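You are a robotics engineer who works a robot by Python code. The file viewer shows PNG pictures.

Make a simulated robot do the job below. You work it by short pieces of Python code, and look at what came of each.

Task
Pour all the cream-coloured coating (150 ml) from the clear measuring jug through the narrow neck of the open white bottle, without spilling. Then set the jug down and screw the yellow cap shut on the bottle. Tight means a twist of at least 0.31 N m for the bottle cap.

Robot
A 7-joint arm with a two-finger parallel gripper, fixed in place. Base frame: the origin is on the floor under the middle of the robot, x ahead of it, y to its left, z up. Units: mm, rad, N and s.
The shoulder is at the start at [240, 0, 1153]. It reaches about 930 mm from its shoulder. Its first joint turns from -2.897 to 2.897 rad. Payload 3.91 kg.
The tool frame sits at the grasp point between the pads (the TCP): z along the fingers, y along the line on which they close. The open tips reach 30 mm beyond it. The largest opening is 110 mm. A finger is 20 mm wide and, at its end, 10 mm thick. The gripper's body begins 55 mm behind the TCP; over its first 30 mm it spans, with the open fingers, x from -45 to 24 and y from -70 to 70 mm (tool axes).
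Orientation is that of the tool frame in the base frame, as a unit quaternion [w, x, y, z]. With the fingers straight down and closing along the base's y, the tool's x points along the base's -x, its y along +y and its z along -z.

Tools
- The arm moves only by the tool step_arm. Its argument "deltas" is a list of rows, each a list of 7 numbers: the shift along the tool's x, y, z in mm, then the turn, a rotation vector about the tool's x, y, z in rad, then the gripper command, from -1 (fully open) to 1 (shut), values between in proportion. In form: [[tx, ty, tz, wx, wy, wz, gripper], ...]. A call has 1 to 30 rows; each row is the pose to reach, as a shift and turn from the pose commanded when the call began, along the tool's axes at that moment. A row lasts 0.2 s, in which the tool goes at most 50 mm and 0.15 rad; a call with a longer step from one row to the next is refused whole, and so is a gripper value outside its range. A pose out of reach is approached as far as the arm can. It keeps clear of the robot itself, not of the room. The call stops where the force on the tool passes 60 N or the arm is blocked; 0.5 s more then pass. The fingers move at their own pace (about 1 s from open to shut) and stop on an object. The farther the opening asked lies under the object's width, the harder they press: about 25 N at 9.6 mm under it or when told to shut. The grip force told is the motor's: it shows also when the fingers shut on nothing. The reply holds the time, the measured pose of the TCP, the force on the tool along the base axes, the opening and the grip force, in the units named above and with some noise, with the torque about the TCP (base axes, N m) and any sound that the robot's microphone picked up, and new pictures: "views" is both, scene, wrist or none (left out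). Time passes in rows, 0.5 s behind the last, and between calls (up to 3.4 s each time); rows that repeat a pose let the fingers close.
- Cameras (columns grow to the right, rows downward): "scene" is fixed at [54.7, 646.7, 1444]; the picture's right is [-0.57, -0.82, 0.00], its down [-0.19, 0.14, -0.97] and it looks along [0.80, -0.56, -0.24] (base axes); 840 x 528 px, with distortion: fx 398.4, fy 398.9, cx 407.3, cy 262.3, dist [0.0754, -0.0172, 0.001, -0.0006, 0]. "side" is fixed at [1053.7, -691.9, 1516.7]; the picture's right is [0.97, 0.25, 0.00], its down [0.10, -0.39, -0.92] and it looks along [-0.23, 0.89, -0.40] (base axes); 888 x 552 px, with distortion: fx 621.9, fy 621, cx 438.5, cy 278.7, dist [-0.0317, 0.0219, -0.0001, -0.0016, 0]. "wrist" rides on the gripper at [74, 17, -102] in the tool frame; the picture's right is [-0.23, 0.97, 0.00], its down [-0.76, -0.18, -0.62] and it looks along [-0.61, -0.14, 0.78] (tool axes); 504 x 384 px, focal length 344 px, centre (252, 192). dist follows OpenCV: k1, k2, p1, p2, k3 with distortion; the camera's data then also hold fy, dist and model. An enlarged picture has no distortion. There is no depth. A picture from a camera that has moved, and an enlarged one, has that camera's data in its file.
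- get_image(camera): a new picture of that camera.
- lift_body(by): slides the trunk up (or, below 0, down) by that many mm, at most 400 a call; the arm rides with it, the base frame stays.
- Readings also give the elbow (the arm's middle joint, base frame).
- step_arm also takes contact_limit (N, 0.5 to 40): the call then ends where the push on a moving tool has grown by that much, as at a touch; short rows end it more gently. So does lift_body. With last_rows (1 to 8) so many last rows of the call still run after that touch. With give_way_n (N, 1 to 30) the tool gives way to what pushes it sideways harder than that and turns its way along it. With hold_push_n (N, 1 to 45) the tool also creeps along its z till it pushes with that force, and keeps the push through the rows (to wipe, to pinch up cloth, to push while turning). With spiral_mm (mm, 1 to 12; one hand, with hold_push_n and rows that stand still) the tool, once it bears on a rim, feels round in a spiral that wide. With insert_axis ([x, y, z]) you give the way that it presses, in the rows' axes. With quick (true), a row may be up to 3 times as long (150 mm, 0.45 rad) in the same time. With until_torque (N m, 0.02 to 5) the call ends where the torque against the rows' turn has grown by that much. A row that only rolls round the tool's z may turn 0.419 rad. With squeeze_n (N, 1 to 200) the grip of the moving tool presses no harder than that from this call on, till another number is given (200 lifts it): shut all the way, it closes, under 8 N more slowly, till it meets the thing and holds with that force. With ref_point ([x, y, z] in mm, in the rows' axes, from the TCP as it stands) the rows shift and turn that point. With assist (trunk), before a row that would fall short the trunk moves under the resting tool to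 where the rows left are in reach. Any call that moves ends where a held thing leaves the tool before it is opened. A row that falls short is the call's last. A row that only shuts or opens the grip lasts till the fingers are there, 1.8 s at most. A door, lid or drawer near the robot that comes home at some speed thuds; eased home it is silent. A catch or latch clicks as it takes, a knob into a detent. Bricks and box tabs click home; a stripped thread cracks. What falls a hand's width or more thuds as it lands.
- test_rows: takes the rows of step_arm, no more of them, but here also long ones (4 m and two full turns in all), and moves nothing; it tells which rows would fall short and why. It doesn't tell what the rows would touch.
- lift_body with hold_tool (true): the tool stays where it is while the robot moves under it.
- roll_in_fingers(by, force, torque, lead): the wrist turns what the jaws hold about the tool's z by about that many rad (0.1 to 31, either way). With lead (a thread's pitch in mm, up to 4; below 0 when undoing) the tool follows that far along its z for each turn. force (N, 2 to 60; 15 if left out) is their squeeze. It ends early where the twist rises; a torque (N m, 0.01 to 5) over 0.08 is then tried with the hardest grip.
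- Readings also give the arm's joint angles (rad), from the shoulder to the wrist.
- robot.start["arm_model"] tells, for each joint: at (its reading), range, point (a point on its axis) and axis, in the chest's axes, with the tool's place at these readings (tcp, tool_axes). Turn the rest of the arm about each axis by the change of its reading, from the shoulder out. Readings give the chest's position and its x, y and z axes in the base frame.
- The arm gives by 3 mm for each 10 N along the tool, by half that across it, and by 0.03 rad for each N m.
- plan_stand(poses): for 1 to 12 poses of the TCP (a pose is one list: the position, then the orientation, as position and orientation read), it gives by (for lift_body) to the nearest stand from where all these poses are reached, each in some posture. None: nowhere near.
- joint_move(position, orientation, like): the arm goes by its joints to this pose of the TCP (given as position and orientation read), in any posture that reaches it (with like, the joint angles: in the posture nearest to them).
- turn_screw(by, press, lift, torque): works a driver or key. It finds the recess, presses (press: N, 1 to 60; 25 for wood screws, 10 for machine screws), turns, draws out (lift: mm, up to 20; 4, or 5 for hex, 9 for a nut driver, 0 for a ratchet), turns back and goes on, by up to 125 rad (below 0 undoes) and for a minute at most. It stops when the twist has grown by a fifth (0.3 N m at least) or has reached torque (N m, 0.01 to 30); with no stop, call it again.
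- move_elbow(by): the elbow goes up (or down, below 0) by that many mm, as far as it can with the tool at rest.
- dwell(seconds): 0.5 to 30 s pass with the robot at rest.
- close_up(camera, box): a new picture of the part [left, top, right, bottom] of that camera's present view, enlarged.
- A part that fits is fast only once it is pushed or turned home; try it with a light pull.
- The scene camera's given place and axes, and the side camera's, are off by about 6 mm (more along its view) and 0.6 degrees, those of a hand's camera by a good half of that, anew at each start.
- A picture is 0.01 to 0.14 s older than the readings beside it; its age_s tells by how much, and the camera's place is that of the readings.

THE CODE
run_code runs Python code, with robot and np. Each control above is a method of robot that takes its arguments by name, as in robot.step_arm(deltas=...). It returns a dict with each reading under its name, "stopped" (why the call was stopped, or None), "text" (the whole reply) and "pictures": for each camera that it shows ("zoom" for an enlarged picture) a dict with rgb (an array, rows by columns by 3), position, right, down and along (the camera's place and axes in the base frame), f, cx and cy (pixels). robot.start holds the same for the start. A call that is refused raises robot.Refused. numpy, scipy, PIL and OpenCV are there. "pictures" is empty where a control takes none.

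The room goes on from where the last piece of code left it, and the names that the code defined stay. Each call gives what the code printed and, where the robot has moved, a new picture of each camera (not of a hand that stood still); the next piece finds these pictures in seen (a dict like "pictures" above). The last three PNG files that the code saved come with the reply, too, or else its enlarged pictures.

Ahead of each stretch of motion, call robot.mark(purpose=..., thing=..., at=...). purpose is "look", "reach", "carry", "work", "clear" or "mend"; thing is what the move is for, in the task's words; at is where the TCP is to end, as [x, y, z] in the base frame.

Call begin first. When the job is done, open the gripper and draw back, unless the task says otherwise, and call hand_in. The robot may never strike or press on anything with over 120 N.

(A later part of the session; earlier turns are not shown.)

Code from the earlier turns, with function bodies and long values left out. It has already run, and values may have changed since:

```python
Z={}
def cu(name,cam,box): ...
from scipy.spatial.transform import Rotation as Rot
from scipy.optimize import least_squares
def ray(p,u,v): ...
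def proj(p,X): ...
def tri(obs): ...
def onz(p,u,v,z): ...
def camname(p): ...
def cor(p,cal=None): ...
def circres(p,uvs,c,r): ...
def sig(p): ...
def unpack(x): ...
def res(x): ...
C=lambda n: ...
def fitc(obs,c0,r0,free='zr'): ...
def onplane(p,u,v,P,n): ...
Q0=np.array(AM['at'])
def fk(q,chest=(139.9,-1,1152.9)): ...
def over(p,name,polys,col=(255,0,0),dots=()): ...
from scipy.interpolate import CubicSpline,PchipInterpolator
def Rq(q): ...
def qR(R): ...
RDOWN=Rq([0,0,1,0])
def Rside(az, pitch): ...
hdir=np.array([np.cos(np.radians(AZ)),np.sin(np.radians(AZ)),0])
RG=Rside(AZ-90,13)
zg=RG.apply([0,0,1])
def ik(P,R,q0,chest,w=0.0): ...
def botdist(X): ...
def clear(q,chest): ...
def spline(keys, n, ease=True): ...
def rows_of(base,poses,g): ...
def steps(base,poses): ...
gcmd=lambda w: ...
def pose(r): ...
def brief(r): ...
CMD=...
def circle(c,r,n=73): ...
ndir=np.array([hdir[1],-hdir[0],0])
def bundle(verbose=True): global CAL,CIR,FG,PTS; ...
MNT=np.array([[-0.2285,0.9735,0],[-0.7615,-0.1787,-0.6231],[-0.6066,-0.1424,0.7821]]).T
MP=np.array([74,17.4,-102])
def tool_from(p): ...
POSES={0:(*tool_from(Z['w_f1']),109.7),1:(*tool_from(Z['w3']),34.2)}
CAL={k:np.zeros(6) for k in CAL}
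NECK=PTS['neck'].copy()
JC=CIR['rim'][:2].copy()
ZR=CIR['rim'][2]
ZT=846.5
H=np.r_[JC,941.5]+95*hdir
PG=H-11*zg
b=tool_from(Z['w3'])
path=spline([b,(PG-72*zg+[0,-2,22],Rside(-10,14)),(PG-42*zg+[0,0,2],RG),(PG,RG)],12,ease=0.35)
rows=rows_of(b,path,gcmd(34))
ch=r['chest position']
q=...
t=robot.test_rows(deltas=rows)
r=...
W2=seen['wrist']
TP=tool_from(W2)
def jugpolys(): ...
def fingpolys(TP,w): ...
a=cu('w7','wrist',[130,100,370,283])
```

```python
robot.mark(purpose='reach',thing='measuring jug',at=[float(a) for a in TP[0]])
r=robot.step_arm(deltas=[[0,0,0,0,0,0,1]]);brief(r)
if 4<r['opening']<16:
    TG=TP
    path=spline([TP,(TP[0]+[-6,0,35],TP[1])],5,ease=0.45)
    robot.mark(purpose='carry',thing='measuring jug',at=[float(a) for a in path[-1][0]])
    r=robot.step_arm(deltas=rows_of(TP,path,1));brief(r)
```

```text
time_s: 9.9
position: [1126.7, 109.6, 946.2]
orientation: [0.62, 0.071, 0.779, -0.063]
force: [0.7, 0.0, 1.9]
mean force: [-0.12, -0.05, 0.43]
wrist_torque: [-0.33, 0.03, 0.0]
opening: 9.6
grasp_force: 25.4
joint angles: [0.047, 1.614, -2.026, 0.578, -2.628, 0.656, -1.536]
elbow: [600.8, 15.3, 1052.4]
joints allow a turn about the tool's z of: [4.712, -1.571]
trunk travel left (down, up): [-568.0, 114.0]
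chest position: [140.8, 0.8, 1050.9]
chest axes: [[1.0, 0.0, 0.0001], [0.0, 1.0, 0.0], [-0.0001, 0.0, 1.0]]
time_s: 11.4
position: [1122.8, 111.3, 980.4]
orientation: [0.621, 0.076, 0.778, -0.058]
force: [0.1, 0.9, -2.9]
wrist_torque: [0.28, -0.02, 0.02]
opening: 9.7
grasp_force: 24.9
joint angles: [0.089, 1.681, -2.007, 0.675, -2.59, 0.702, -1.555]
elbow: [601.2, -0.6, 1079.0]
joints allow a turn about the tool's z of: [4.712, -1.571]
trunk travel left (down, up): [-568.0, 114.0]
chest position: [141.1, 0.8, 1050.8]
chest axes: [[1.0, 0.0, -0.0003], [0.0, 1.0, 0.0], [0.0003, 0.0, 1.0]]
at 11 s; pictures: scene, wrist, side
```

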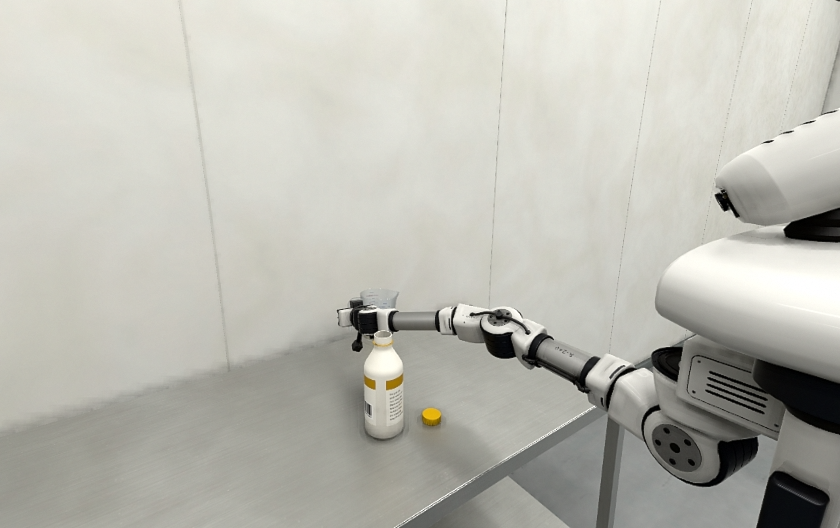

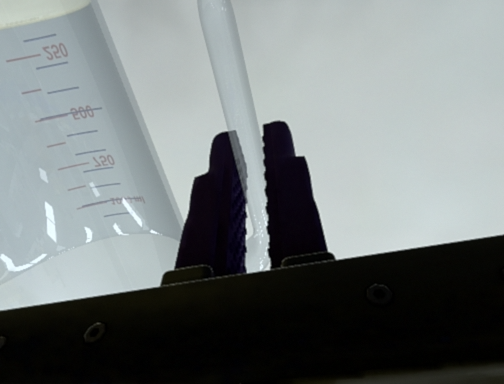

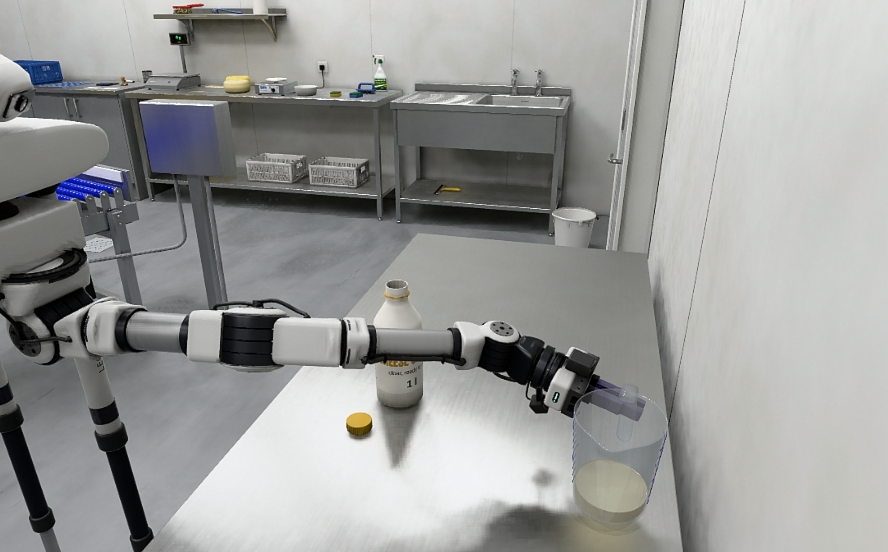

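```python
R3=r;W3=seen['wrist'];TP=tool_from(W3);print(TP[0],(TP[1].inv()*RG).as_rotvec())
RJ0=Rot.from_matrix(np.c_[-hdir,np.cross([0,0,1],-hdir),[0,0,1]]);PJ0=np.r_[JC,ZR]
JP=[RJ0.inv().apply(P-PJ0) for P in jugpolys()]
JinT=(TG[1].inv().apply(PJ0-TG[0]),TG[1].inv()*RJ0)
def jugworld(TP,J=None):
    J=J or JinT;return (TP[0]+TP[1].apply(J[0]),TP[1]*J[1])
def jp(PJ,liq=False): return [PJ[0]+PJ[1].apply(P) for i,P in enumerate(JP) if liq or i!=2]
a=cu('sd5','side',[560,380,680,470]);over(a,'sd5',jp(jugworld(TP)))
a=cu('sd6','side',[560,455,680,545]);over(a,'sd6',jp(jugworld(TP)))
over(W3,'w8',jp(jugworld(TP)))
print(JinT[0])
```

```text
[1121.6   111.57  978.83] [ 0.  0. -0.]
sd5 (549, 888, 3) {'position': array([1053.7, -691.9, 1516.7]), 'right': array([0.97, 0.25, 0.  ]), 'down': array([ 0.1 , -0.39, -0.92]), 'along': array([-0.23,  0.89, -0.4 ]), 'f': 3738.9, 'cx': -654.9, 'cy': -611.4, 'age_s': 0.031}
sd6 (549, 888, 3) {'position': array([1053.7, -691.9, 1516.7]), 'right': array([0.97, 0.25, 0.  ]), 'down': array([ 0.1 , -0.39, -0.92]), 'along': array([-0.23,  0.89, -0.4 ]), 'f': 3715.5, 'cx': -650.2, 'cy': -1059.6, 'age_s': 0.031}
[-48.38 -94.59  -1.58]
at 11 s; pictures: sd5.png, sd6.png, w8.png
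```

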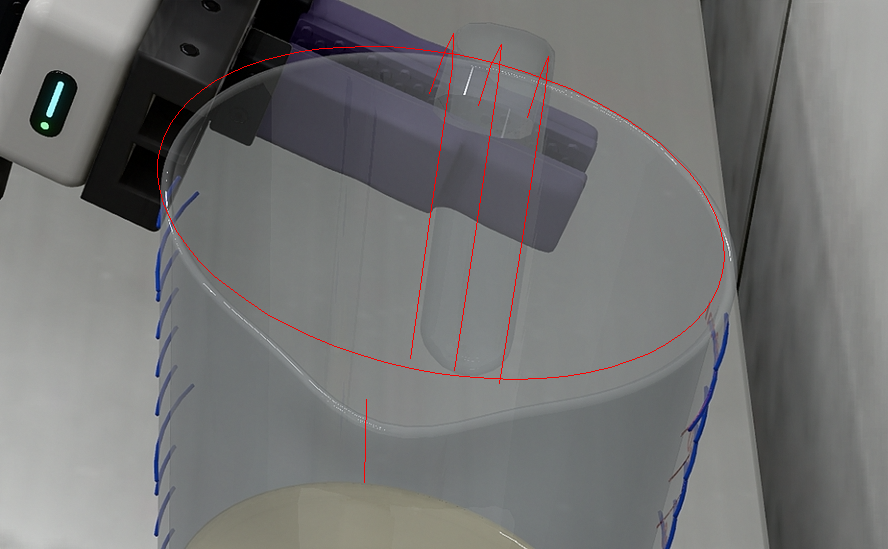

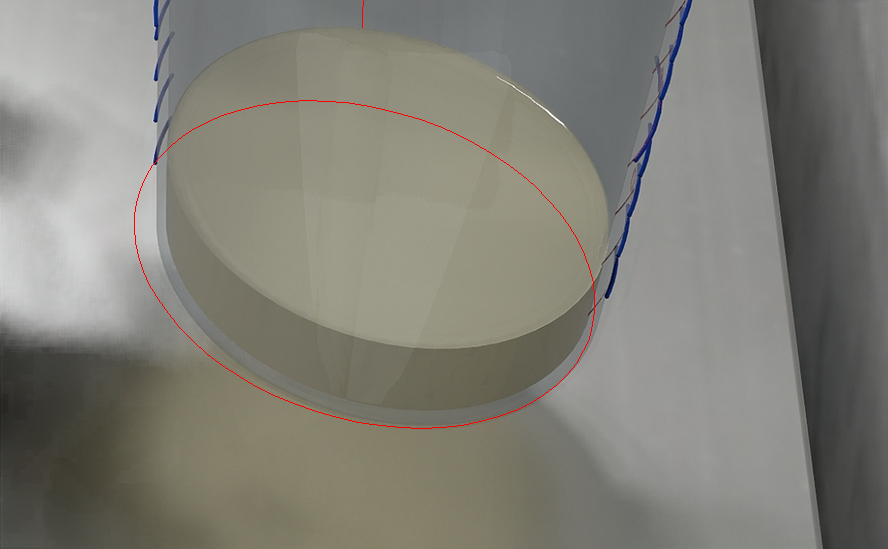

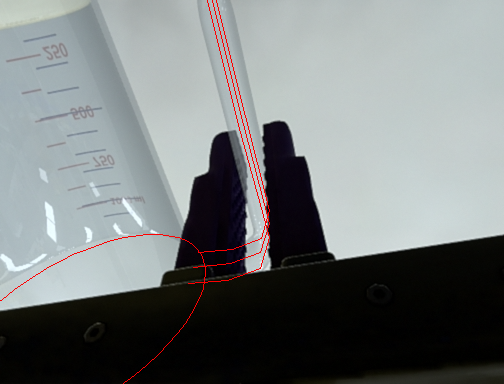

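```python
ZT=847.5
# rim shape from the pictures at rest
pts=[(186,245),(222,300),(282,352),(325,398),(370,430),(395,441),(420,444),(460,440),(520,427),(600,414),(670,392),(722,352)]
L=np.array([RJ0.inv().apply(onz(C('sd_jug_top'),*uv,ZR)-PJ0) for uv in pts]);print(np.c_[L[:,:2],np.degrees(np.arctan2(L[:,1],L[:,0])),np.hypot(L[:,0],L[:,1])])
pts=[(540,146),(585,135),(615,117),(635,95),(644,78),(632,70),(600,65),(560,58)]
L2=np.array([RJ0.inv().apply(onz(C('sc_hand'),*uv,ZR)-PJ0) for uv in pts]);print(np.c_[L2[:,:2],np.degrees(np.arctan2(L2[:,1],L2[:,0])),np.hypot(L2[:,0],L2[:,1])])
print('lip',[RJ0.inv().apply(tri([(C('sc_hand'),644,78),(C('sd_jug_top'),u,v)])[0]-PJ0) for u,v in((395,441),(405,443),(420,444))])
```

```text
[[ 27.83 -52.56 -62.1   59.48]
 [ 42.9  -40.98 -43.69  59.33]
 [ 54.2  -25.53 -25.22  59.91]
 [ 64.76 -14.22 -12.39  66.3 ]
 [ 70.55  -3.79  -3.07  70.65]
 [ 71.67   1.5    1.2   71.68]
 [ 70.36   6.29   5.11  70.64]
 [ 65.6   13.43  11.57  66.96]
 [ 56.27  23.83  22.95  61.11]
 [ 45.07  38.04  40.17  58.98]
 [ 31.76  50.14  57.65  59.35]
 [ 13.91  58.29  76.58  59.92]]
[[  4.78 -59.17 -85.38  59.36]
 [ 25.13 -55.09 -65.48  60.55]
 [ 43.44 -41.13 -43.43  59.83]
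 [ 60.46 -20.71 -18.91  63.91]
 [ 71.65  -3.29  -2.63  71.72]
 [ 70.9    7.85   6.32  71.33]
 [ 61.14  19.08  17.33  64.05]
 [ 49.16  34.15  34.79  59.85]]
lip [array([72.48,  0.94, -0.65]), array([72.74,  2.65, -0.84]), array([72.96,  5.06, -0.93])]
at 11 s; pictures: none, as the robot has not moved
```

```python
RJ0=RJ0*Rot.from_euler('z',1.0,degrees=True);JP=[Rot.from_euler('z',-1.0,degrees=True).apply(P) for P in JP]
JinT=(TG[1].inv().apply(PJ0-TG[0]),TG[1].inv()*RJ0)
ph=np.radians(np.linspace(-180,180,721));bump=lambda a:np.exp(-0.5*(a/np.radians(12.2))**2)
rr=59.3+12.4*bump(ph);RIM=np.c_[rr*np.cos(ph),rr*np.sin(ph),0*ph];JP[0]=RIM;JP[-1]=np.array([[57.5,0,-35],[61,0,-17],[72.5,0,0]])
LIP=np.array([72.,0,0])
# volume kept against tilt
g=np.mgrid[-60:74:1.,-60:60:1.,-140:0:1.].reshape(3,-1).T+.5
rin=lambda a,z:48.6+(57.6-48.6)*(z+140)/140+12.4*bump(a)*np.clip((z+36)/36,0,1)**1.5
G=g[np.hypot(g[:,0],g[:,1])<rin(np.arctan2(g[:,1],g[:,0]),g[:,2])]
zs=np.linspace(-140,0,141);prof=np.c_[rin(0,zs),0*zs,zs]
for th in range(60,94,2):
    up=np.array([-np.sin(np.radians(th)),0,np.cos(np.radians(th))]);h=G@up
    print(th,round((h<(prof@up)[-1]).sum()/1000),round((h<(prof@up).max()).sum()/1000),end=' | ')
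def curveres(p,uvs,X):
    P=proj(p,X);out=[]
    for uv in np.array(uvs,float):
        i=np.argmin(np.linalg.norm(P[:-1]-uv,axis=1));t=P[i+1]-P[i-1 if i else -2];t/=np.linalg.norm(t);d=uv-P[i];out.append(d[0]*t[1]-d[1]*t[0])
    return np.array(out)
def perturb(J,v): # v: shift and turn about the grip point, tool axes
    c=np.array([0,0,10.]);D=Rot.from_rotvec(v[3:]);return (c+v[:3]+D.apply(J[0]-c),D*J[1])
def fitjug(TP,obs,J0,pts=()):
    def f(v):
        PJ=jugworld(TP,perturb(J0,v));o=[v[:3]/1.5,v[3:]/.08]
        for n,uvs,X in obs:o.append(curveres(C(n),uvs,PJ[0]+PJ[1].apply(X))/sig(Z[n]))
        for n,uv,X in pts:o.append((proj(C(n),PJ[0]+PJ[1].apply(X))[0]-uv)/sig(Z[n]))
        return np.concatenate(o)
    s=least_squares(f,np.zeros(6),x_scale=[1,1,1,.01,.01,.01]);print('\nshift',s.x[:3],'turn',np.degrees(s.x[3:]),s.fun);return perturb(J0,s.x)
BASE=circle([0,0,-139.2],52.25,361)
J1=fitjug(TP,[('sd5',[(164,195),(215,295),(270,343),(320,392),(375,428),(410,433),(520,412),(620,392),(700,345),(733,262),(680,165),(600,105),(520,72),(400,54),(300,63),(200,115)],RIM),('sd6',[(157,240),(200,328),(300,397),(430,423),(540,398),(597,340)],BASE)],JinT)
PJ=jugworld(TP,J1);print(PJ[1].apply([0,0,1]),'lip in tool',J1[0]+J1[1].apply(LIP))
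over(Z['sd5'],'sd5',jp(PJ))
```

```text
60 246 246 | 62 207 208 | 64 170 175 | 66 137 146 | 68 107 121 | 70 79 99 | 72 55 80 | 74 35 63 | 76 19 48 | 78 7 35 | 80 1 24 | 82 0 15 | 84 0 8 | 86 0 4 | 88 0 12 | 90 0 24 | 92 0 45 | 
shift [-2.18 -1.64  0.86] turn [-1.26 -0.31  1.84] [-1.45 -1.09  0.57 -0.28 -0.07  0.4   0.15  0.25  0.28 -0.31 -0.8   0.27
  0.49 -0.52  0.47  0.07  0.52 -1.21 -1.9  -0.97 -0.66  1.08  2.19 -1.19
 -2.05 -1.25 -0.35  1.66]
[-0.01 -0.04  1.  ] lip in tool [ -45.24 -169.88    3.94]
at 11 s; pictures: sd5.png
```

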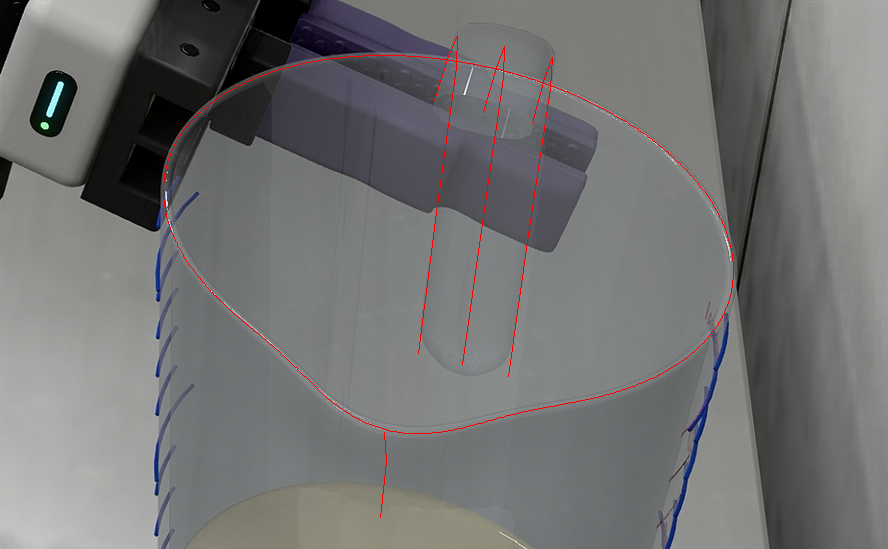

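```python
def Rjug(psi,th): return Rot.from_euler('z',psi,degrees=True)*Rot.from_euler('y',th,degrees=True)
def tool_for(lip,psi,th,J):
    R=Rjug(psi,th)*J[1].inv();return (np.array(lip,float)-R.apply(J[0]+J[1].apply(LIP)),R)
A,Zz=np.meshgrid(np.radians(np.arange(-180,180,4.)),np.linspace(-145,0,59));Ro=rin(A,Zz)+2
SURF=np.c_[(Ro*np.cos(A)).ravel(),(Ro*np.sin(A)).ravel(),Zz.ravel()]
def botdist(X):
    r=np.hypot(X[...,0]-NECK[0],X[...,1]-NECK[1]);z=X[...,2]
    zs=np.linspace(ZT,NECK[2],60);rs=np.interp(zs,[ZT,1003,1050,1064,1066,1080],[44,44,22,22,19.2,19.2])
    return np.min(np.hypot(np.maximum(r[...,None]-rs,0),z[...,None]-zs),axis=-1)
def jugclear(TPx,J):
    PJ=jugworld(TPx,J);return botdist(PJ[0]+PJ[1].apply(SURF)).min()
def sim(path,q,ch,J=None,every=2):
    q=np.array(q)
    for i,(P,R) in enumerate(path):
        q,e=ik(P,R,q,ch)
        if i%every==every-1:
            s=''
            if J: s='jug %.0f tilt %.0f'%(jugclear((P,R),J),np.degrees(np.arccos((R*J[1]).apply([0,0,1])[2])))
            print(P.round(),q,round(e,1),fk(q,ch)[2][3].round(),min(v[0] for v in clear(q,ch).values()),s)
    return q
PSI=-88.;pd=np.array([np.cos(np.radians(PSI)),np.sin(np.radians(PSI)),0])
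ch=np.array(r['chest position'])+[0,0,100];b=(TP[0]+[0,0,100],TP[1])
def carry(b):
    return spline([b,(np.array([1030,170,1205.]),Rjug(-98,3)*J1[1].inv()),tool_for(NECK+[105,50,150],-92,20,J1),tool_for(NECK-22*pd+[18,0,62],PSI,43,J1),tool_for(NECK-10*pd+[0,0,24],PSI,55,J1)],26,ease=0.3)
path=carry(b);print(steps(b,path))
q=sim(path,r['joint angles'],ch,J1)
q=sim([tool_for(NECK-8*pd+[0,0,10],PSI,t,J1) for t in range(56,116,2)],q,ch,J1,3)
```

```text
(np.float64(43.962982397044165), 0.10592331323014631)
[1114.  115. 1093.] [ 0.13  1.72 -2.    0.77 -2.59  0.75 -1.54] 0.0 [ 600.  -14. 1190.] 116 jug 327 tilt 2
[1092.  125. 1132.] [ 0.19  1.81 -1.97  0.93 -2.55  0.83 -1.55] 0.0 [ 594.  -33. 1223.] 126 jug 305 tilt 3
[1060.  146. 1181.] [ 0.23  1.92 -1.93  1.09 -2.48  0.93 -1.56] 0.0 [ 583.  -45. 1261.] 136 jug 277 tilt 3
[1022.  178. 1208.] [ 0.24  1.99 -1.89  1.23 -2.44  1.03 -1.53] 0.0 [ 573.  -47. 1287.] 138 jug 242 tilt 3
[ 984.  237. 1219.] [ 0.17  2.02 -1.87  1.29 -2.43  1.14 -1.5 ] 0.0 [ 571.  -22. 1298.] 120 jug 191 tilt 4
[ 948.  314. 1228.] [ 0.02  2.02 -1.87  1.26 -2.42  1.25 -1.47] 0.0 [ 570.   26. 1299.] 142 jug 146 tilt 5
[ 910.  389. 1234.] [-0.13  2.01 -1.86  1.19 -2.42  1.32 -1.43] 0.0 [ 565.   77. 1293.] 177 jug 129 tilt 9
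[ 870.  441. 1237.] [-0.22  2.   -1.83  1.2  -2.43  1.37 -1.33] 0.0 [ 558.  105. 1291.] 183 jug 134 tilt 14
[ 823.  449. 1236.] [-0.16  2.01 -1.76  1.39 -2.45  1.43 -1.13] 0.0 [ 560.   86. 1299.] 179 jug 124 tilt 24
[ 766.  424. 1224.] [-0.01  2.01 -1.66  1.7  -2.51  1.51 -0.85] 0.0 [ 568.   39. 1301.] 146 jug 83 tilt 35
[ 737.  398. 1216.] [ 0.09  1.97 -1.59  1.89 -2.57  1.56 -0.65] 0.0 [ 575.    5. 1291.] 125 jug 51 tilt 46
[ 727.  380. 1212.] [ 0.15  1.94 -1.56  1.98 -2.62  1.58 -0.54] 0.0 [ 578.  -16. 1281.] 113 jug 30 tilt 53
[ 725.  373. 1210.] [ 0.18  1.93 -1.55  2.   -2.64  1.58 -0.5 ] 0.0 [ 579.  -24. 1277.] 108 jug 23 tilt 55
[ 726.  361. 1208.] [ 0.22  1.9  -1.53  2.04 -2.68  1.58 -0.43] 0.0 [ 581.  -39. 1268.] 99 jug 10 tilt 60
[ 726.  348. 1221.] [ 0.27  1.88 -1.48  2.08 -2.7   1.57 -0.37] 0.0 [ 581.  -56. 1262.] 99 jug 10 tilt 66
[ 727.  333. 1232.] [ 0.32  1.85 -1.44  2.11 -2.73  1.56 -0.31] 0.0 [ 580.  -74. 1254.] 100 jug 10 tilt 72
[ 727.  318. 1241.] [ 0.37  1.82 -1.39  2.14 -2.76  1.55 -0.25] 0.0 [ 578.  -92. 1244.] 101 jug 10 tilt 78
[ 728.  301. 1249.] [ 0.42  1.78 -1.36  2.18 -2.78  1.54 -0.19] 0.0 [ 576. -109. 1232.] 101 jug 10 tilt 84
[ 728.  284. 1255.] [ 0.46  1.74 -1.32  2.21 -2.82  1.52 -0.13] 0.0 [ 573. -127. 1218.] 101 jug 10 tilt 90
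[ 729.  266. 1260.] [ 0.51  1.69 -1.29  2.25 -2.85  1.51 -0.07] 0.0 [ 569. -143. 1203.] 101 jug 10 tilt 96
[ 730.  248. 1262.] [ 0.57  1.69 -1.29  2.28 -2.86  1.47  0.05] 0.0 [ 559. -163. 1205.] 101 jug 10 tilt 102
[ 730.  229. 1262.] [ 0.65  1.76 -1.33  2.31 -2.86  1.42  0.23] 0.0 [ 542. -185. 1228.] 100 jug 10 tilt 108
[ 731.  211. 1261.] [ 0.74  1.9  -1.39  2.34 -2.86  1.36  0.49] 0.0 [ 514. -203. 1273.] 99 jug 10 tilt 114
at 11 s; pictures: none, as the robot has not moved
```

```python
ch=np.array(r['chest position']);b=TP
def carry(b):
    return spline([b,(np.array([1075,125,1100.]),Rjug(-100,2)*J1[1].inv()),(np.array([990,215,1200.]),Rjug(-97,4)*J1[1].inv()),tool_for(NECK+[105,45,140],-92,22,J1),tool_for(NECK-22*pd+[18,0,62],PSI,43,J1),tool_for(NECK-10*pd+[0,0,24],PSI,55,J1)],28,ease=0.3)
path=carry(b);print(steps(b,path))
q=sim(path,r['joint angles'],ch,J1)
q=sim([tool_for(NECK-8*pd+[0,0,10],PSI,t,J1) for t in range(56,116,2)],q,ch,J1,3)
print(robot.test_rows(deltas=rows_of(b,path,1))['text'])
print(robot.test_rows(deltas=rows_of(b,path[1::2]+[tool_for(NECK-8*pd+[0,0,10],PSI,t,J1) for t in range(56,116,4)],1))['text'])
print('cap');q=sim([(np.array([700,120,880.]),RDOWN),(np.array([739,226,1120.]),RDOWN)],Q0,ch,None,1)
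```

```text
(np.float64(42.893211644077454), 0.10183608703219361)
[1118.  112.  993.] [ 0.12  1.71 -2.    0.74 -2.58  0.73 -1.56] 0.0 [ 601.  -10. 1087.] 84 jug 326 tilt 2
[1106.  114. 1030.] [ 0.16  1.78 -1.98  0.83 -2.53  0.79 -1.59] 0.0 [ 597.  -23. 1114.] 93 jug 316 tilt 2
[1085.  121. 1080.] [ 0.2   1.88 -1.94  0.95 -2.46  0.87 -1.64] 0.0 [ 588.  -35. 1149.] 93 jug 297 tilt 2
[1055.  139. 1133.] [ 0.23  1.98 -1.9   1.06 -2.38  0.95 -1.66] 0.0 [ 574.  -44. 1185.] 99 jug 266 tilt 2
[1017.  182. 1181.] [ 0.22  2.07 -1.84  1.15 -2.31  1.03 -1.68] 0.0 [ 561.  -37. 1216.] 112 jug 225 tilt 3
[ 979.  231. 1205.] [ 0.18  2.13 -1.81  1.22 -2.29  1.12 -1.64] 0.0 [ 553.  -21. 1233.] 106 jug 185 tilt 4
[ 944.  301. 1218.] [ 0.05  2.14 -1.8   1.19 -2.28  1.21 -1.6 ] 0.0 [ 551.   19. 1237.] 126 jug 140 tilt 7
[ 909.  377. 1227.] [-0.12  2.12 -1.8   1.1  -2.29  1.28 -1.56] 0.0 [ 545.   73. 1232.] 152 jug 123 tilt 10
[ 870.  433. 1233.] [-0.24  2.11 -1.79  1.07 -2.31  1.33 -1.47] 0.0 [ 537.  107. 1230.] 155 jug 130 tilt 16
[ 824.  444. 1233.] [-0.17  2.14 -1.71  1.26 -2.32  1.38 -1.25] 0.0 [ 536.   86. 1241.] 170 jug 120 tilt 25
[ 763.  420. 1223.] [ 0.01  2.16 -1.57  1.6  -2.34  1.45 -0.96] 0.0 [ 540.   33. 1252.] 142 jug 79 tilt 37
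[ 735.  397. 1215.] [ 0.12  2.14 -1.48  1.78 -2.38  1.49 -0.76] 0.0 [ 545.   -1. 1248.] 124 jug 49 tilt 47
[ 726.  380. 1212.] [ 0.19  2.11 -1.43  1.87 -2.42  1.51 -0.64] 0.0 [ 548.  -21. 1241.] 113 jug 29 tilt 53
[ 725.  373. 1210.] [ 0.21  2.1  -1.42  1.89 -2.43  1.51 -0.61] 0.0 [ 549.  -28. 1238.] 108 jug 23 tilt 55
[ 726.  361. 1208.] [ 0.25  2.07 -1.39  1.94 -2.46  1.5  -0.53] 0.0 [ 553.  -43. 1229.] 99 jug 10 tilt 60
[ 726.  348. 1221.] [ 0.3   2.05 -1.34  1.96 -2.48  1.5  -0.47] 0.0 [ 553.  -59. 1223.] 99 jug 10 tilt 66
[ 727.  333. 1232.] [ 0.34  2.02 -1.29  1.99 -2.51  1.49 -0.4 ] 0.0 [ 554.  -75. 1216.] 100 jug 10 tilt 72
[ 727.  318. 1241.] [ 0.39  1.98 -1.24  2.02 -2.53  1.48 -0.34] 0.0 [ 555.  -91. 1206.] 101 jug 10 tilt 78
[ 728.  301. 1249.] [ 0.43  1.95 -1.19  2.05 -2.55  1.48 -0.28] 0.0 [ 555. -106. 1195.] 101 jug 10 tilt 84
[ 728.  284. 1255.] [ 0.47  1.9  -1.15  2.08 -2.58  1.47 -0.22] 0.0 [ 555. -122. 1182.] 101 jug 10 tilt 90
[ 729.  266. 1260.] [ 0.51  1.86 -1.11  2.11 -2.61  1.47 -0.15] 0.0 [ 555. -137. 1167.] 101 jug 10 tilt 96
[ 730.  248. 1262.] [ 0.54  1.8  -1.08  2.14 -2.64  1.46 -0.09] 0.0 [ 554. -151. 1150.] 101 jug 10 tilt 102
[ 730.  229. 1262.] [ 0.57  1.75 -1.05  2.18 -2.68  1.45 -0.03] 0.0 [ 553. -164. 1132.] 100 jug 10 tilt 108
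[ 731.  211. 1261.] [ 0.6   1.69 -1.03  2.21 -2.71  1.44  0.03] 0.0 [ 551. -176. 1112.] 99 jug 10 tilt 114
every row is in reach
every row is in reach
cap
[700. 120. 880.] [ 0.7   1.66 -1.54  1.9  -1.48  1.57 -1.94] 0.0 [ 538. -203. 1082.] -27 
[ 739.  226. 1120.] [ 0.31  1.98 -1.33  1.32 -1.22  1.89 -2.02] 0.0 [ 563.  -65. 1201.] -12
at 11 s; pictures: scene, wrist, side
```

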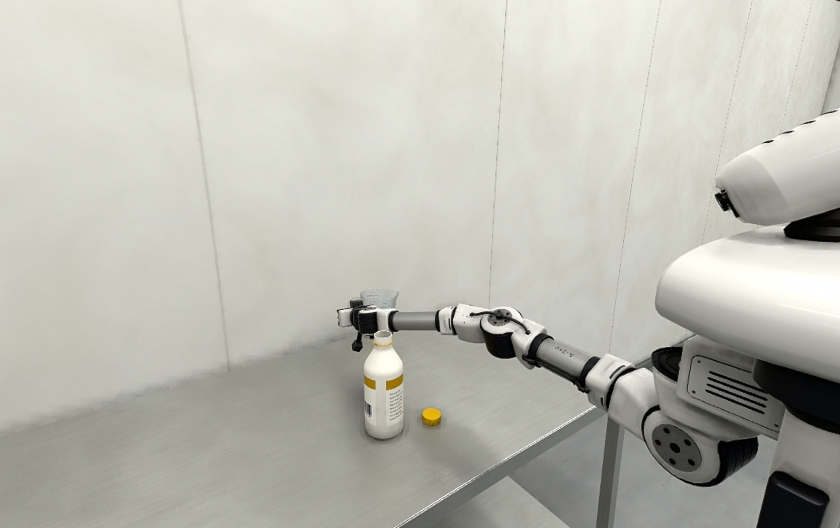

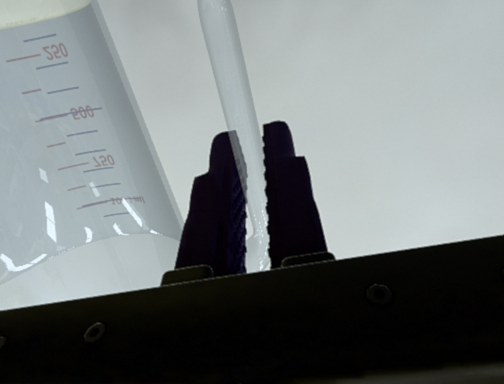

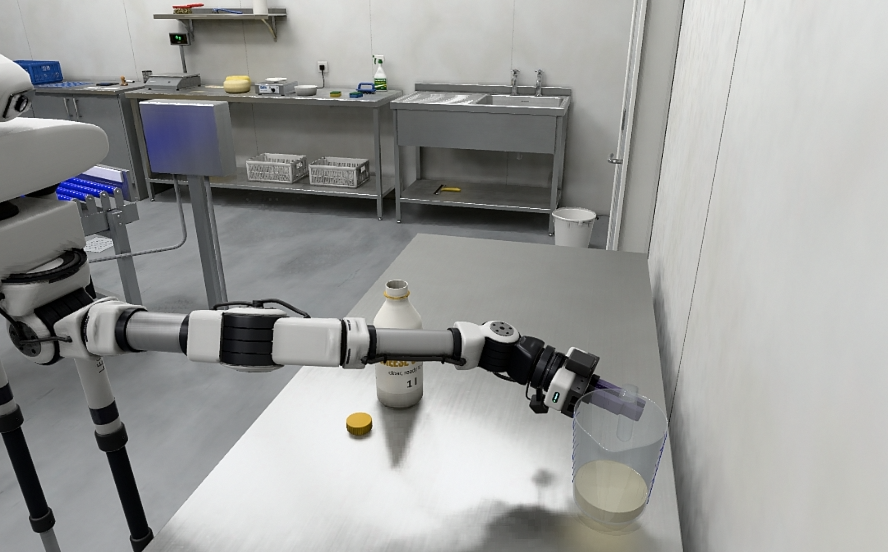

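```python
def carry(b):
    return spline([b,(np.array([1075,125,1100.]),Rjug(-100,2)*J1[1].inv()),(np.array([990,215,1192.]),Rjug(-97,4)*J1[1].inv()),tool_for(NECK+[105,42,126],-92,23,J1),tool_for(NECK-22*pd+[18,0,58],PSI,43,J1),tool_for(NECK-10*pd+[0,0,22],PSI,55,J1)],30,ease=0.3)
path=carry(TP);print(steps(TP,path),min(jugclear(p,J1) for p in path))
rows=rows_of(TP,path,1);t=robot.test_rows(deltas=rows);print(t['text'])
if 'every row' in t['text']:
    robot.mark(purpose='carry',thing='measuring jug',at=[float(a) for a in path[-1][0]])
    r=robot.step_arm(deltas=rows);brief(r);AIM=path[-1]
```

```text
(np.float64(39.15877744158913), 0.09410736759249944) 20.820859920065555
every row is in reach
time_s: 17.7
position: [728.2, 374.7, 1210.4]
orientation: [0.544, 0.274, 0.713, 0.347]
force: [0.7, 0.5, -3.0]
wrist_torque: [0.06, 0.02, 0.0]
opening: 9.7
grasp_force: 24.6
joint angles: [0.154, 1.897, -1.295, 1.881, -2.581, 1.625, -0.777]
elbow: [578.9, -20.5, 1177.7]
joints allow a turn about the tool's z of: [4.014, -2.443]
trunk travel left (down, up): [-568.0, 114.0]
chest position: [140.3, 0.5, 1053.4]
chest axes: [[1.0, 0.0, -0.0002], [0.0, 1.0, -0.0001], [0.0002, 0.0001, 1.0]]
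at 18 s; pictures: scene, wrist, side
```

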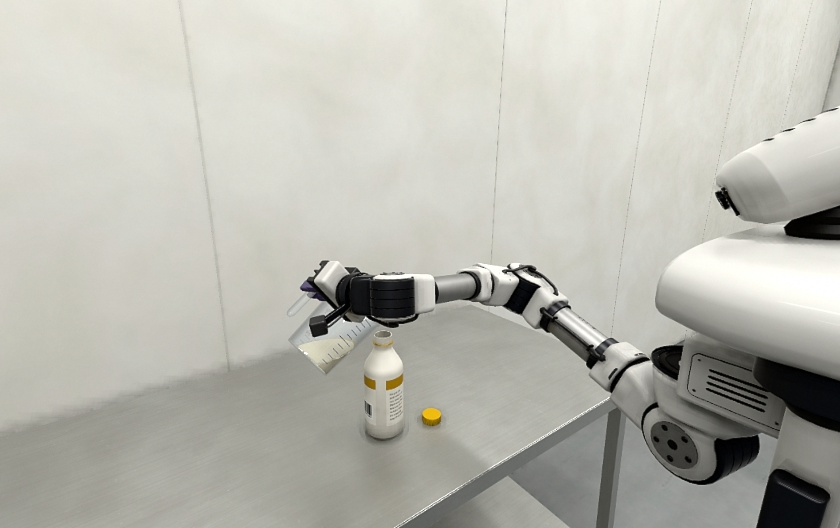

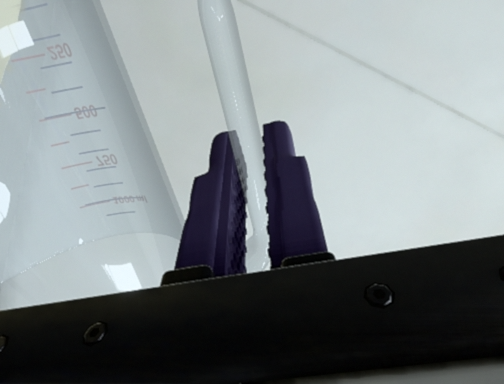

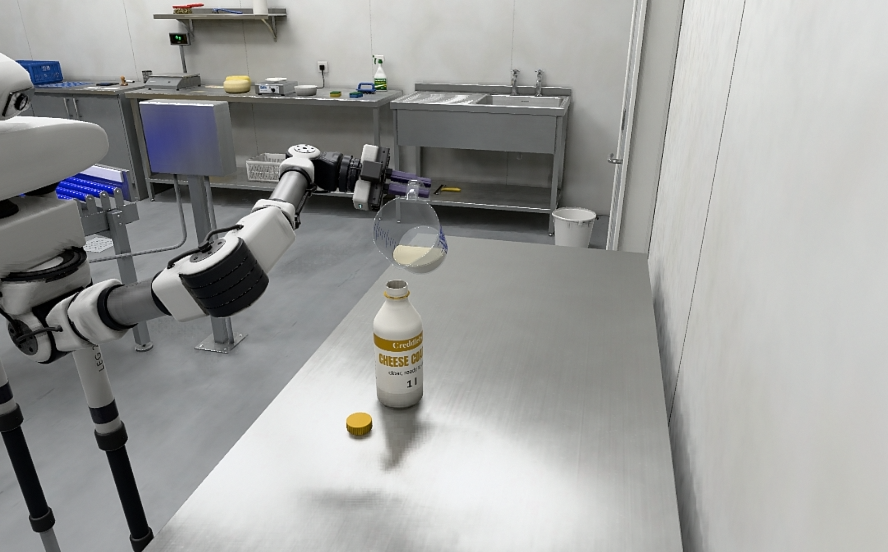

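```python
R4=r;W4=seen['wrist'];TP=tool_from(W4);print(TP[0],AIM[0],np.degrees((TP[1].inv()*AIM[1]).as_rotvec()))
PJ=jugworld(TP,J1);print('lip-neck',PJ[0]+PJ[1].apply(LIP)-NECK)
a=cu('sd7','side',[340,170,480,305]);a=cu('sc7','scene',[280,295,420,383])
over(Z['sd7'],'sd7o',jp(PJ)[:2]+[circle(NECK,19.1)])
```

```text
[ 727.77  375.03 1210.93] [ 725.21  373.31 1208.34] [-0.28 -0.11  0.42]
lip-neck [ 1.82 10.8  25.68]
sd7 (549, 888, 3) {'position': array([1053.7, -691.9, 1516.7]), 'right': array([0.97, 0.25, 0.  ]), 'down': array([ 0.1 , -0.39, -0.92]), 'along': array([-0.23,  0.89, -0.4 ]), 'f': 2523.7, 'cx': 559.5, 'cy': 442.3, 'age_s': 0.031}
sc7 (526, 840, 3) {'position': array([  54.7,  646.7, 1444. ]), 'right': array([-0.57, -0.82,  0.  ]), 'down': array([-0.19,  0.14, -0.97]), 'along': array([ 0.8 , -0.56, -0.24]), 'f': 2400.1, 'cx': 762.0, 'cy': -195.0, 'age_s': 0.026}
at 18 s; pictures: sd7.png, sc7.png, sd7o.png
```

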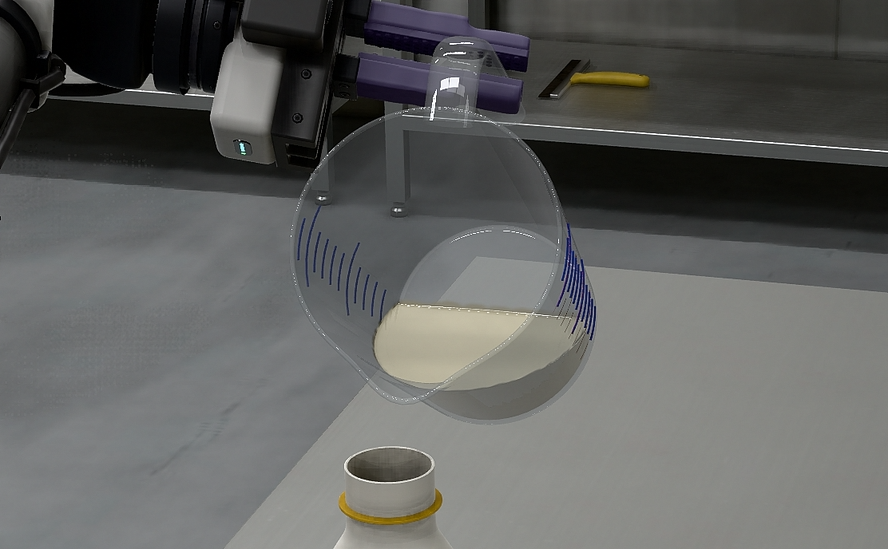

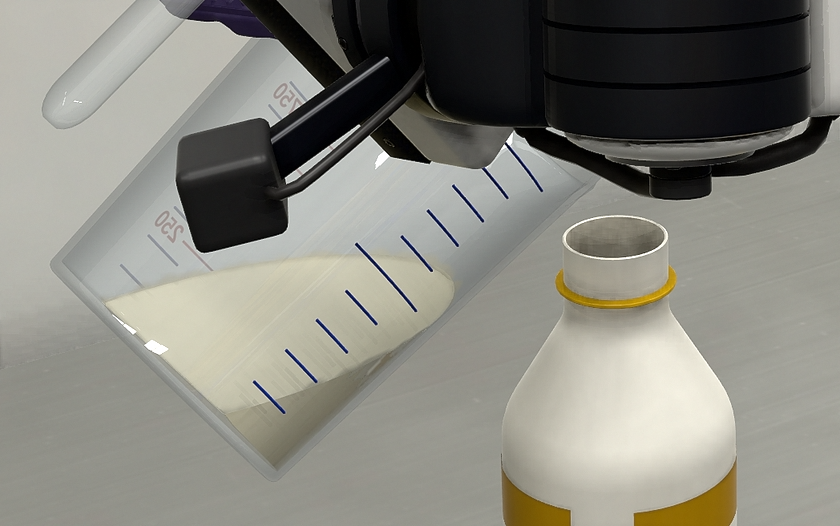

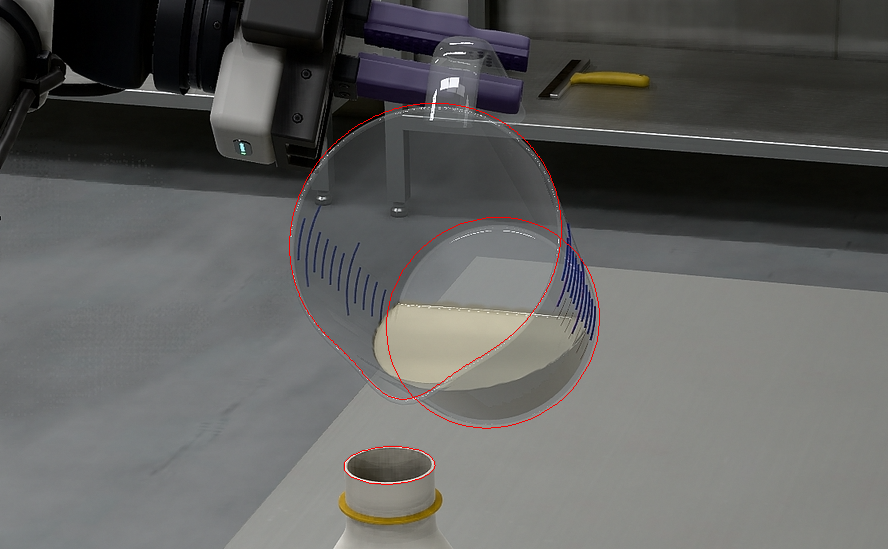

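```python
def oncone(p,uv,PJ,off=0.3):
    o,d=ray(p,*uv);o=PJ[1].inv().apply(o-PJ[0]);d=PJ[1].inv().apply(d)
    t=np.linalg.norm(o)+np.arange(-150,0,.05);X=o+t[:,None]*d
    f=np.hypot(X[:,0],X[:,1])-(52.25+(58.9-52.25)*(X[:,2]+139.2)/139.2+off);return X[np.argmax(f<0)]
mk={'1100a':(554,178),'1100b':(510,184),'1000a':(573,196),'1000b':(486,210),'900a':(553,227),'900b':(510,233),'800a':(553,251),'800b':(510,257),'700a':(552,276),'700b':(510,282),'600a':(551,301),'600b':(510,307),'500a':(569,322)}
MK={k:oncone(C('sc_hand'),uv,(PJ0,RJ0)) for k,uv in mk.items()}
for k,X in MK.items():print(k,X,np.degrees(np.arctan2(X[1],X[0])).round(1),proj(C('sc7'),PJ[0]+PJ[1].apply(X))[0],proj(C('sd7'),PJ[0]+PJ[1].apply(X))[0])
print([RJ0.inv().apply(PTS[k]-PJ0) for k in('m1','m2')])
over(Z['sc7'],'sc7o',jp(PJ)+[circle(NECK,19.1)],dots=[PJ[0]+PJ[1].apply(X) for X in MK.values()])
a=cu('sd8','side',[360,215,450,295])
```

```text
1100a [ 10.01 -57.61 -14.82] -80.1 [555.   145.02] [300.95 257.33]
1100b [ -8.46 -57.9  -14.13] -98.3 [527.14 107.26] [306.23 216.21]
1000a [ 19.04 -54.77 -24.85] -70.8 [543.65 182.51] [310.33 283.99]
1000b [-17.6  -55.29 -24.27] -107.7 [485.85 109.77] [321.24 203.58]
900a [  9.65 -56.66 -35.54] -80.3 [508.93 190.8 ] [315.92 269.74]
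900b [ -8.46 -56.89 -34.82] -98.5 [480.81 153.91] [321.06 230.09]
800a [  9.69 -56.15 -45.81] -80.2 [486.12 214.16] [323.15 276.22]
800b [ -8.47 -56.4  -45.01] -98.5 [457.71 177.18] [328.15 236.73]
700a [  9.27 -55.71 -56.44] -80.5 [461.67 237.76] [330.48 281.82]
700b [ -8.47 -55.87 -55.69] -98.6 [433.29 201.75] [335.49 243.6 ]
600a [  8.86 -55.26 -67.13] -80.9 [436.88 261.69] [337.73 287.36]
600b [ -8.49 -55.38 -66.41] -98.7 [408.62 226.63] [342.66 250.32]
500a [ 17.44 -52.61 -78.71] -71.7 [421.99 302.5 ] [347.06 312.57]
[array([  9.88, -60.15, -14.46]), array([ -7.49, -56.33, -14.96])]
sd8 (549, 888, 3) {'position': array([1053.7, -691.9, 1516.7]), 'right': array([0.97, 0.25, 0.  ]), 'down': array([ 0.1 , -0.39, -0.92]), 'along': array([-0.23,  0.89, -0.4 ]), 'f': 4265.9, 'cx': 673.6, 'cy': 437.4, 'age_s': 0.031}
at 18 s; pictures: sc7o.png, sd8.png
```

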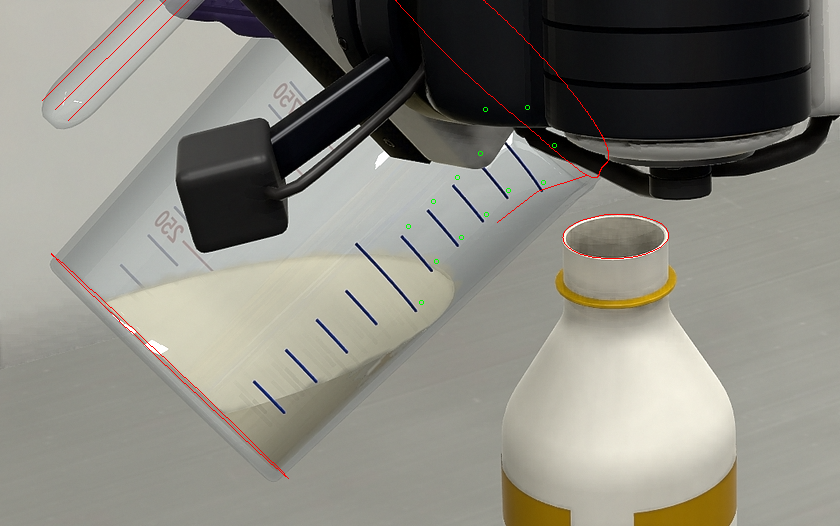

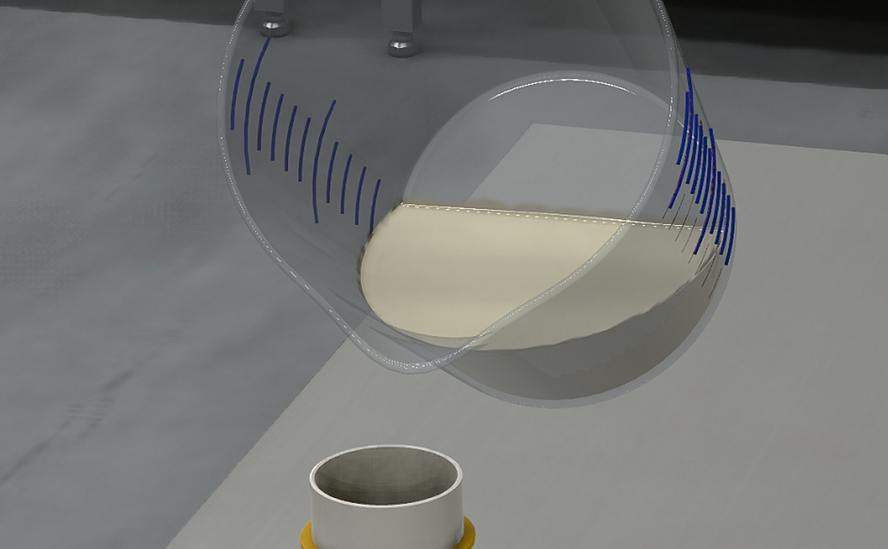

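```python
def fitjug(TP,obs,J0,pts=(),sp=3.):
    def f(v):
        PJ=jugworld(TP,perturb(J0,v));o=[v[:3]/sp,v[3:]/.08]
        for n,uvs,X in obs:o.append(curveres(C(n),uvs,PJ[0]+PJ[1].apply(X))/sig(Z[n]))
        for n,uv,X in pts:o.append((proj(C(n),PJ[0]+PJ[1].apply(X))[0]-uv)/sig(Z[n]))
        return np.concatenate(o)
    s=least_squares(f,np.zeros(6),x_scale=[1,1,1,.01,.01,.01]);print('shift',s.x[:3],'turn',np.degrees(s.x[3:]),s.fun);return perturb(J0,s.x)
pts=[('sc7',uv,MK[k]) for k,uv in {'1000a':(542,190),'900a':(509,196),'800a':(482,221),'800b':(454,185),'700a':(457,245),'700b':(428,211),'600a':(431,270),'600b':(402,237),'500a':(416,310)}.items()]
pts+=[('sd8',uv,MK[k]) for k,uv in {'1100a':(232,129),'1100b':(242,60),'1000a':(249,174),'1000b':(268,39),'900a':(259,150),'900b':(268,83),'800a':(273,160),'800b':(282,95),'700a':(287,170),'700b':(296,106),'600a':(300,181),'600b':(309,118),'500a':(316,222)}.items()]
obs=[('sd8',[(222,100),(228,170),(262,240),(310,293),(350,336),(385,363),(412,369),(445,362),(490,331),(560,285),(620,228),(665,150),(675,80)],RIM),('sd7',[(400,111),(350,135),(480,112),(530,150)],RIM)]
J2=fitjug(TP,obs,J1,pts)
PJ=jugworld(TP,J2)
NK=tri([(C('sc7'),615.5,236.5),(C('sd8'),386,475.5)]);print('neck',NK,NECK)
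def jstate(TP,J):
    PJ=jugworld(TP,J);ez=PJ[1].apply([0,0,1]);ey=PJ[1].apply([0,1,0]);d=PJ[0]+PJ[1].apply(LIP)-NECK
    print('lip along %.1f side %.1f up %.1f'%(d@pd,d@np.cross([0,0,1],pd),d[2]),'tilt %.1f az %.1f bank %.1f'%(np.degrees(np.arccos(ez[2])),np.degrees(np.arctan2(ez[1],ez[0])),np.degrees(np.arcsin(ey[2]))))
jstate(TP,J2)
over(Z['sc7'],'sc7o',jp(PJ)+[circle(NECK,19.1)],dots=[PJ[0]+PJ[1].apply(X) for X in MK.values()])
over(Z['sd8'],'sd8o',jp(PJ)[:2]+[circle(NECK,19.1)],dots=[PJ[0]+PJ[1].apply(X) for X in list(MK.values())+[LIP]])
```

```text
shift [ 2.19 -0.3  -0.4 ] turn [-0.19 -0.16  0.25] [ 0.73 -0.1  -0.13 -0.04 -0.04  0.06  2.34  1.24  0.5  -0.68 -0.18  0.33
  0.05 -1.13 -0.83 -0.32  0.86 -0.49 -0.13  0.55  1.04 -1.99  0.38 -1.1
  0.36 -2.12  1.58  0.1   0.64 -0.02  0.03  0.3   0.38  0.74 -0.79  0.87
 -0.25  1.37 -1.45  0.77  0.16  2.07  0.45  1.4   0.23  1.62  0.34  1.07
 -0.07  1.35  0.2   1.06  0.2   0.53  0.54  0.13 -0.29 -0.2   0.16 -0.58
 -0.12 -0.51 -0.76 -0.96 -0.54 -0.51 -0.13]
neck (array([ 739.12,  226.75, 1076.8 ]), [0.0, 0.0]) [ 739.35  226.43 1076.84]
lip along -12.7 side 1.5 up 23.5 tilt 54.8 az -88.1 bank -0.0
at 18 s; pictures: sc7o.png, sd8o.png
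```

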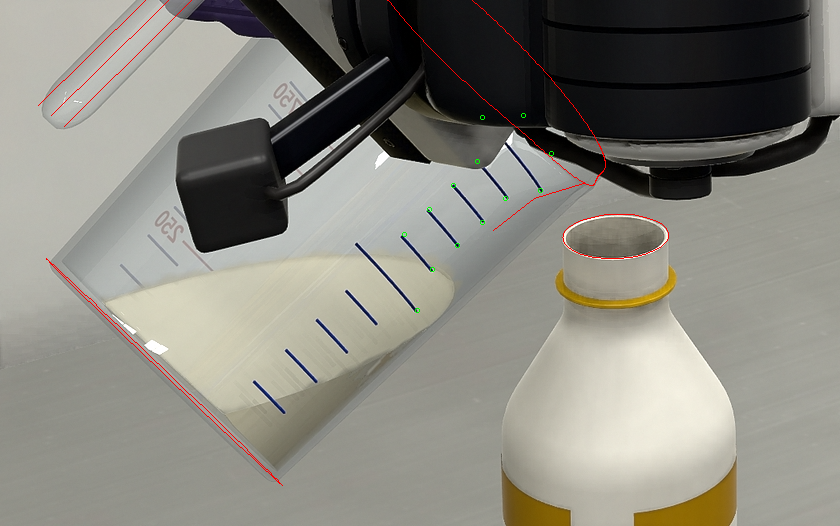

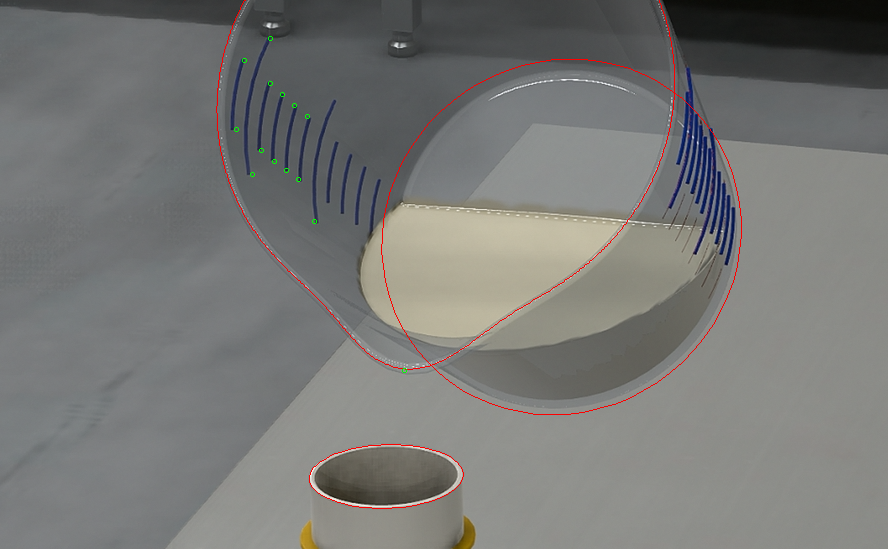

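```python
G2=G[::7];dv=7e-3
def level(th,V):
    up=np.array([-np.sin(np.radians(th)),0,np.cos(np.radians(th))]);h=G2@up;k=max(int(V/dv),1);return np.partition(h,k)[k],up
aa=np.radians(np.linspace(-60,60,121));RI=np.c_[rin(aa,0)*np.cos(aa),rin(aa,0)*np.sin(aa),0*aa];dy=np.gradient(RI[:,1])
def flow(ths,V=150.,cd=0.6):
    out=[]
    for th in ths:
        for k in range(2):
            L,up=level(th,V);h=np.maximum(L-RI@up,0);Q=cd*2/3*140*(h**1.5*dy).sum()/1000;V=max(V-Q*.1,0)
        out.append((th,V,Q,h.max()))
    return np.array(out)
tA=np.arange(1,31)*.2
thA=PchipInterpolator([-.3,0,.5,1.2,2.2,3.2,4.5,6],[54.8,54.8,57.2,63,67.8,70.2,72,73.8])(tA)
thB=PchipInterpolator([0,1,2.5,4,6],[73.8,76.2,78.5,81,86])(tA)
print(flow(np.r_[thA,[73.8]*17,thB,np.linspace(86,100,15)])[1::3])
```

```text
[[ 56.57 150.     0.     0.  ]
 [ 61.46 150.     0.     0.  ]
 [ 65.27 150.     0.01   0.16]
 [ 67.8  147.88   6.33   4.15]
 [ 69.41 140.57  14.15   6.2 ]
 [ 70.54 129.93  17.73   6.95]
 [ 71.37 118.35  19.28   7.26]
 [ 72.13 106.91  18.35   7.09]
 [ 72.87  95.55  18.62   7.15]
 [ 73.58  84.62  17.25   6.89]
 [ 73.8   75.19  13.91   6.19]
 [ 73.8   68.61   9.62   5.16]
 [ 73.8   63.68   7.43   4.53]
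 [ 73.8   59.65   5.88   4.03]
 [ 73.8   56.74   4.06   3.35]
 [ 73.8   54.47   3.57   3.14]
 [ 75.35  49.6    9.91   5.24]
 [ 76.56  41.82  14.1    6.26]
 [ 77.48  33.26  14.06   6.25]
 [ 78.34  24.98  12.95   6.01]
 [ 79.28  16.93  12.77   5.97]
 [ 80.26   9.36  11.39   5.65]
 [ 81.41   2.7    9.55   5.18]
 [ 82.76   0.     0.72   1.43]
 [ 84.29   0.     0.74   1.44]
 [ 86.     0.     0.75   1.46]
 [ 88.     0.     0.77   1.48]
 [ 91.     0.     0.8    1.51]
 [ 94.     0.     0.83   1.53]
 [ 97.     0.     0.85   1.55]
 [100.     0.     0.87   1.56]]
at 18 s; pictures: none, as the robot has not moved
```

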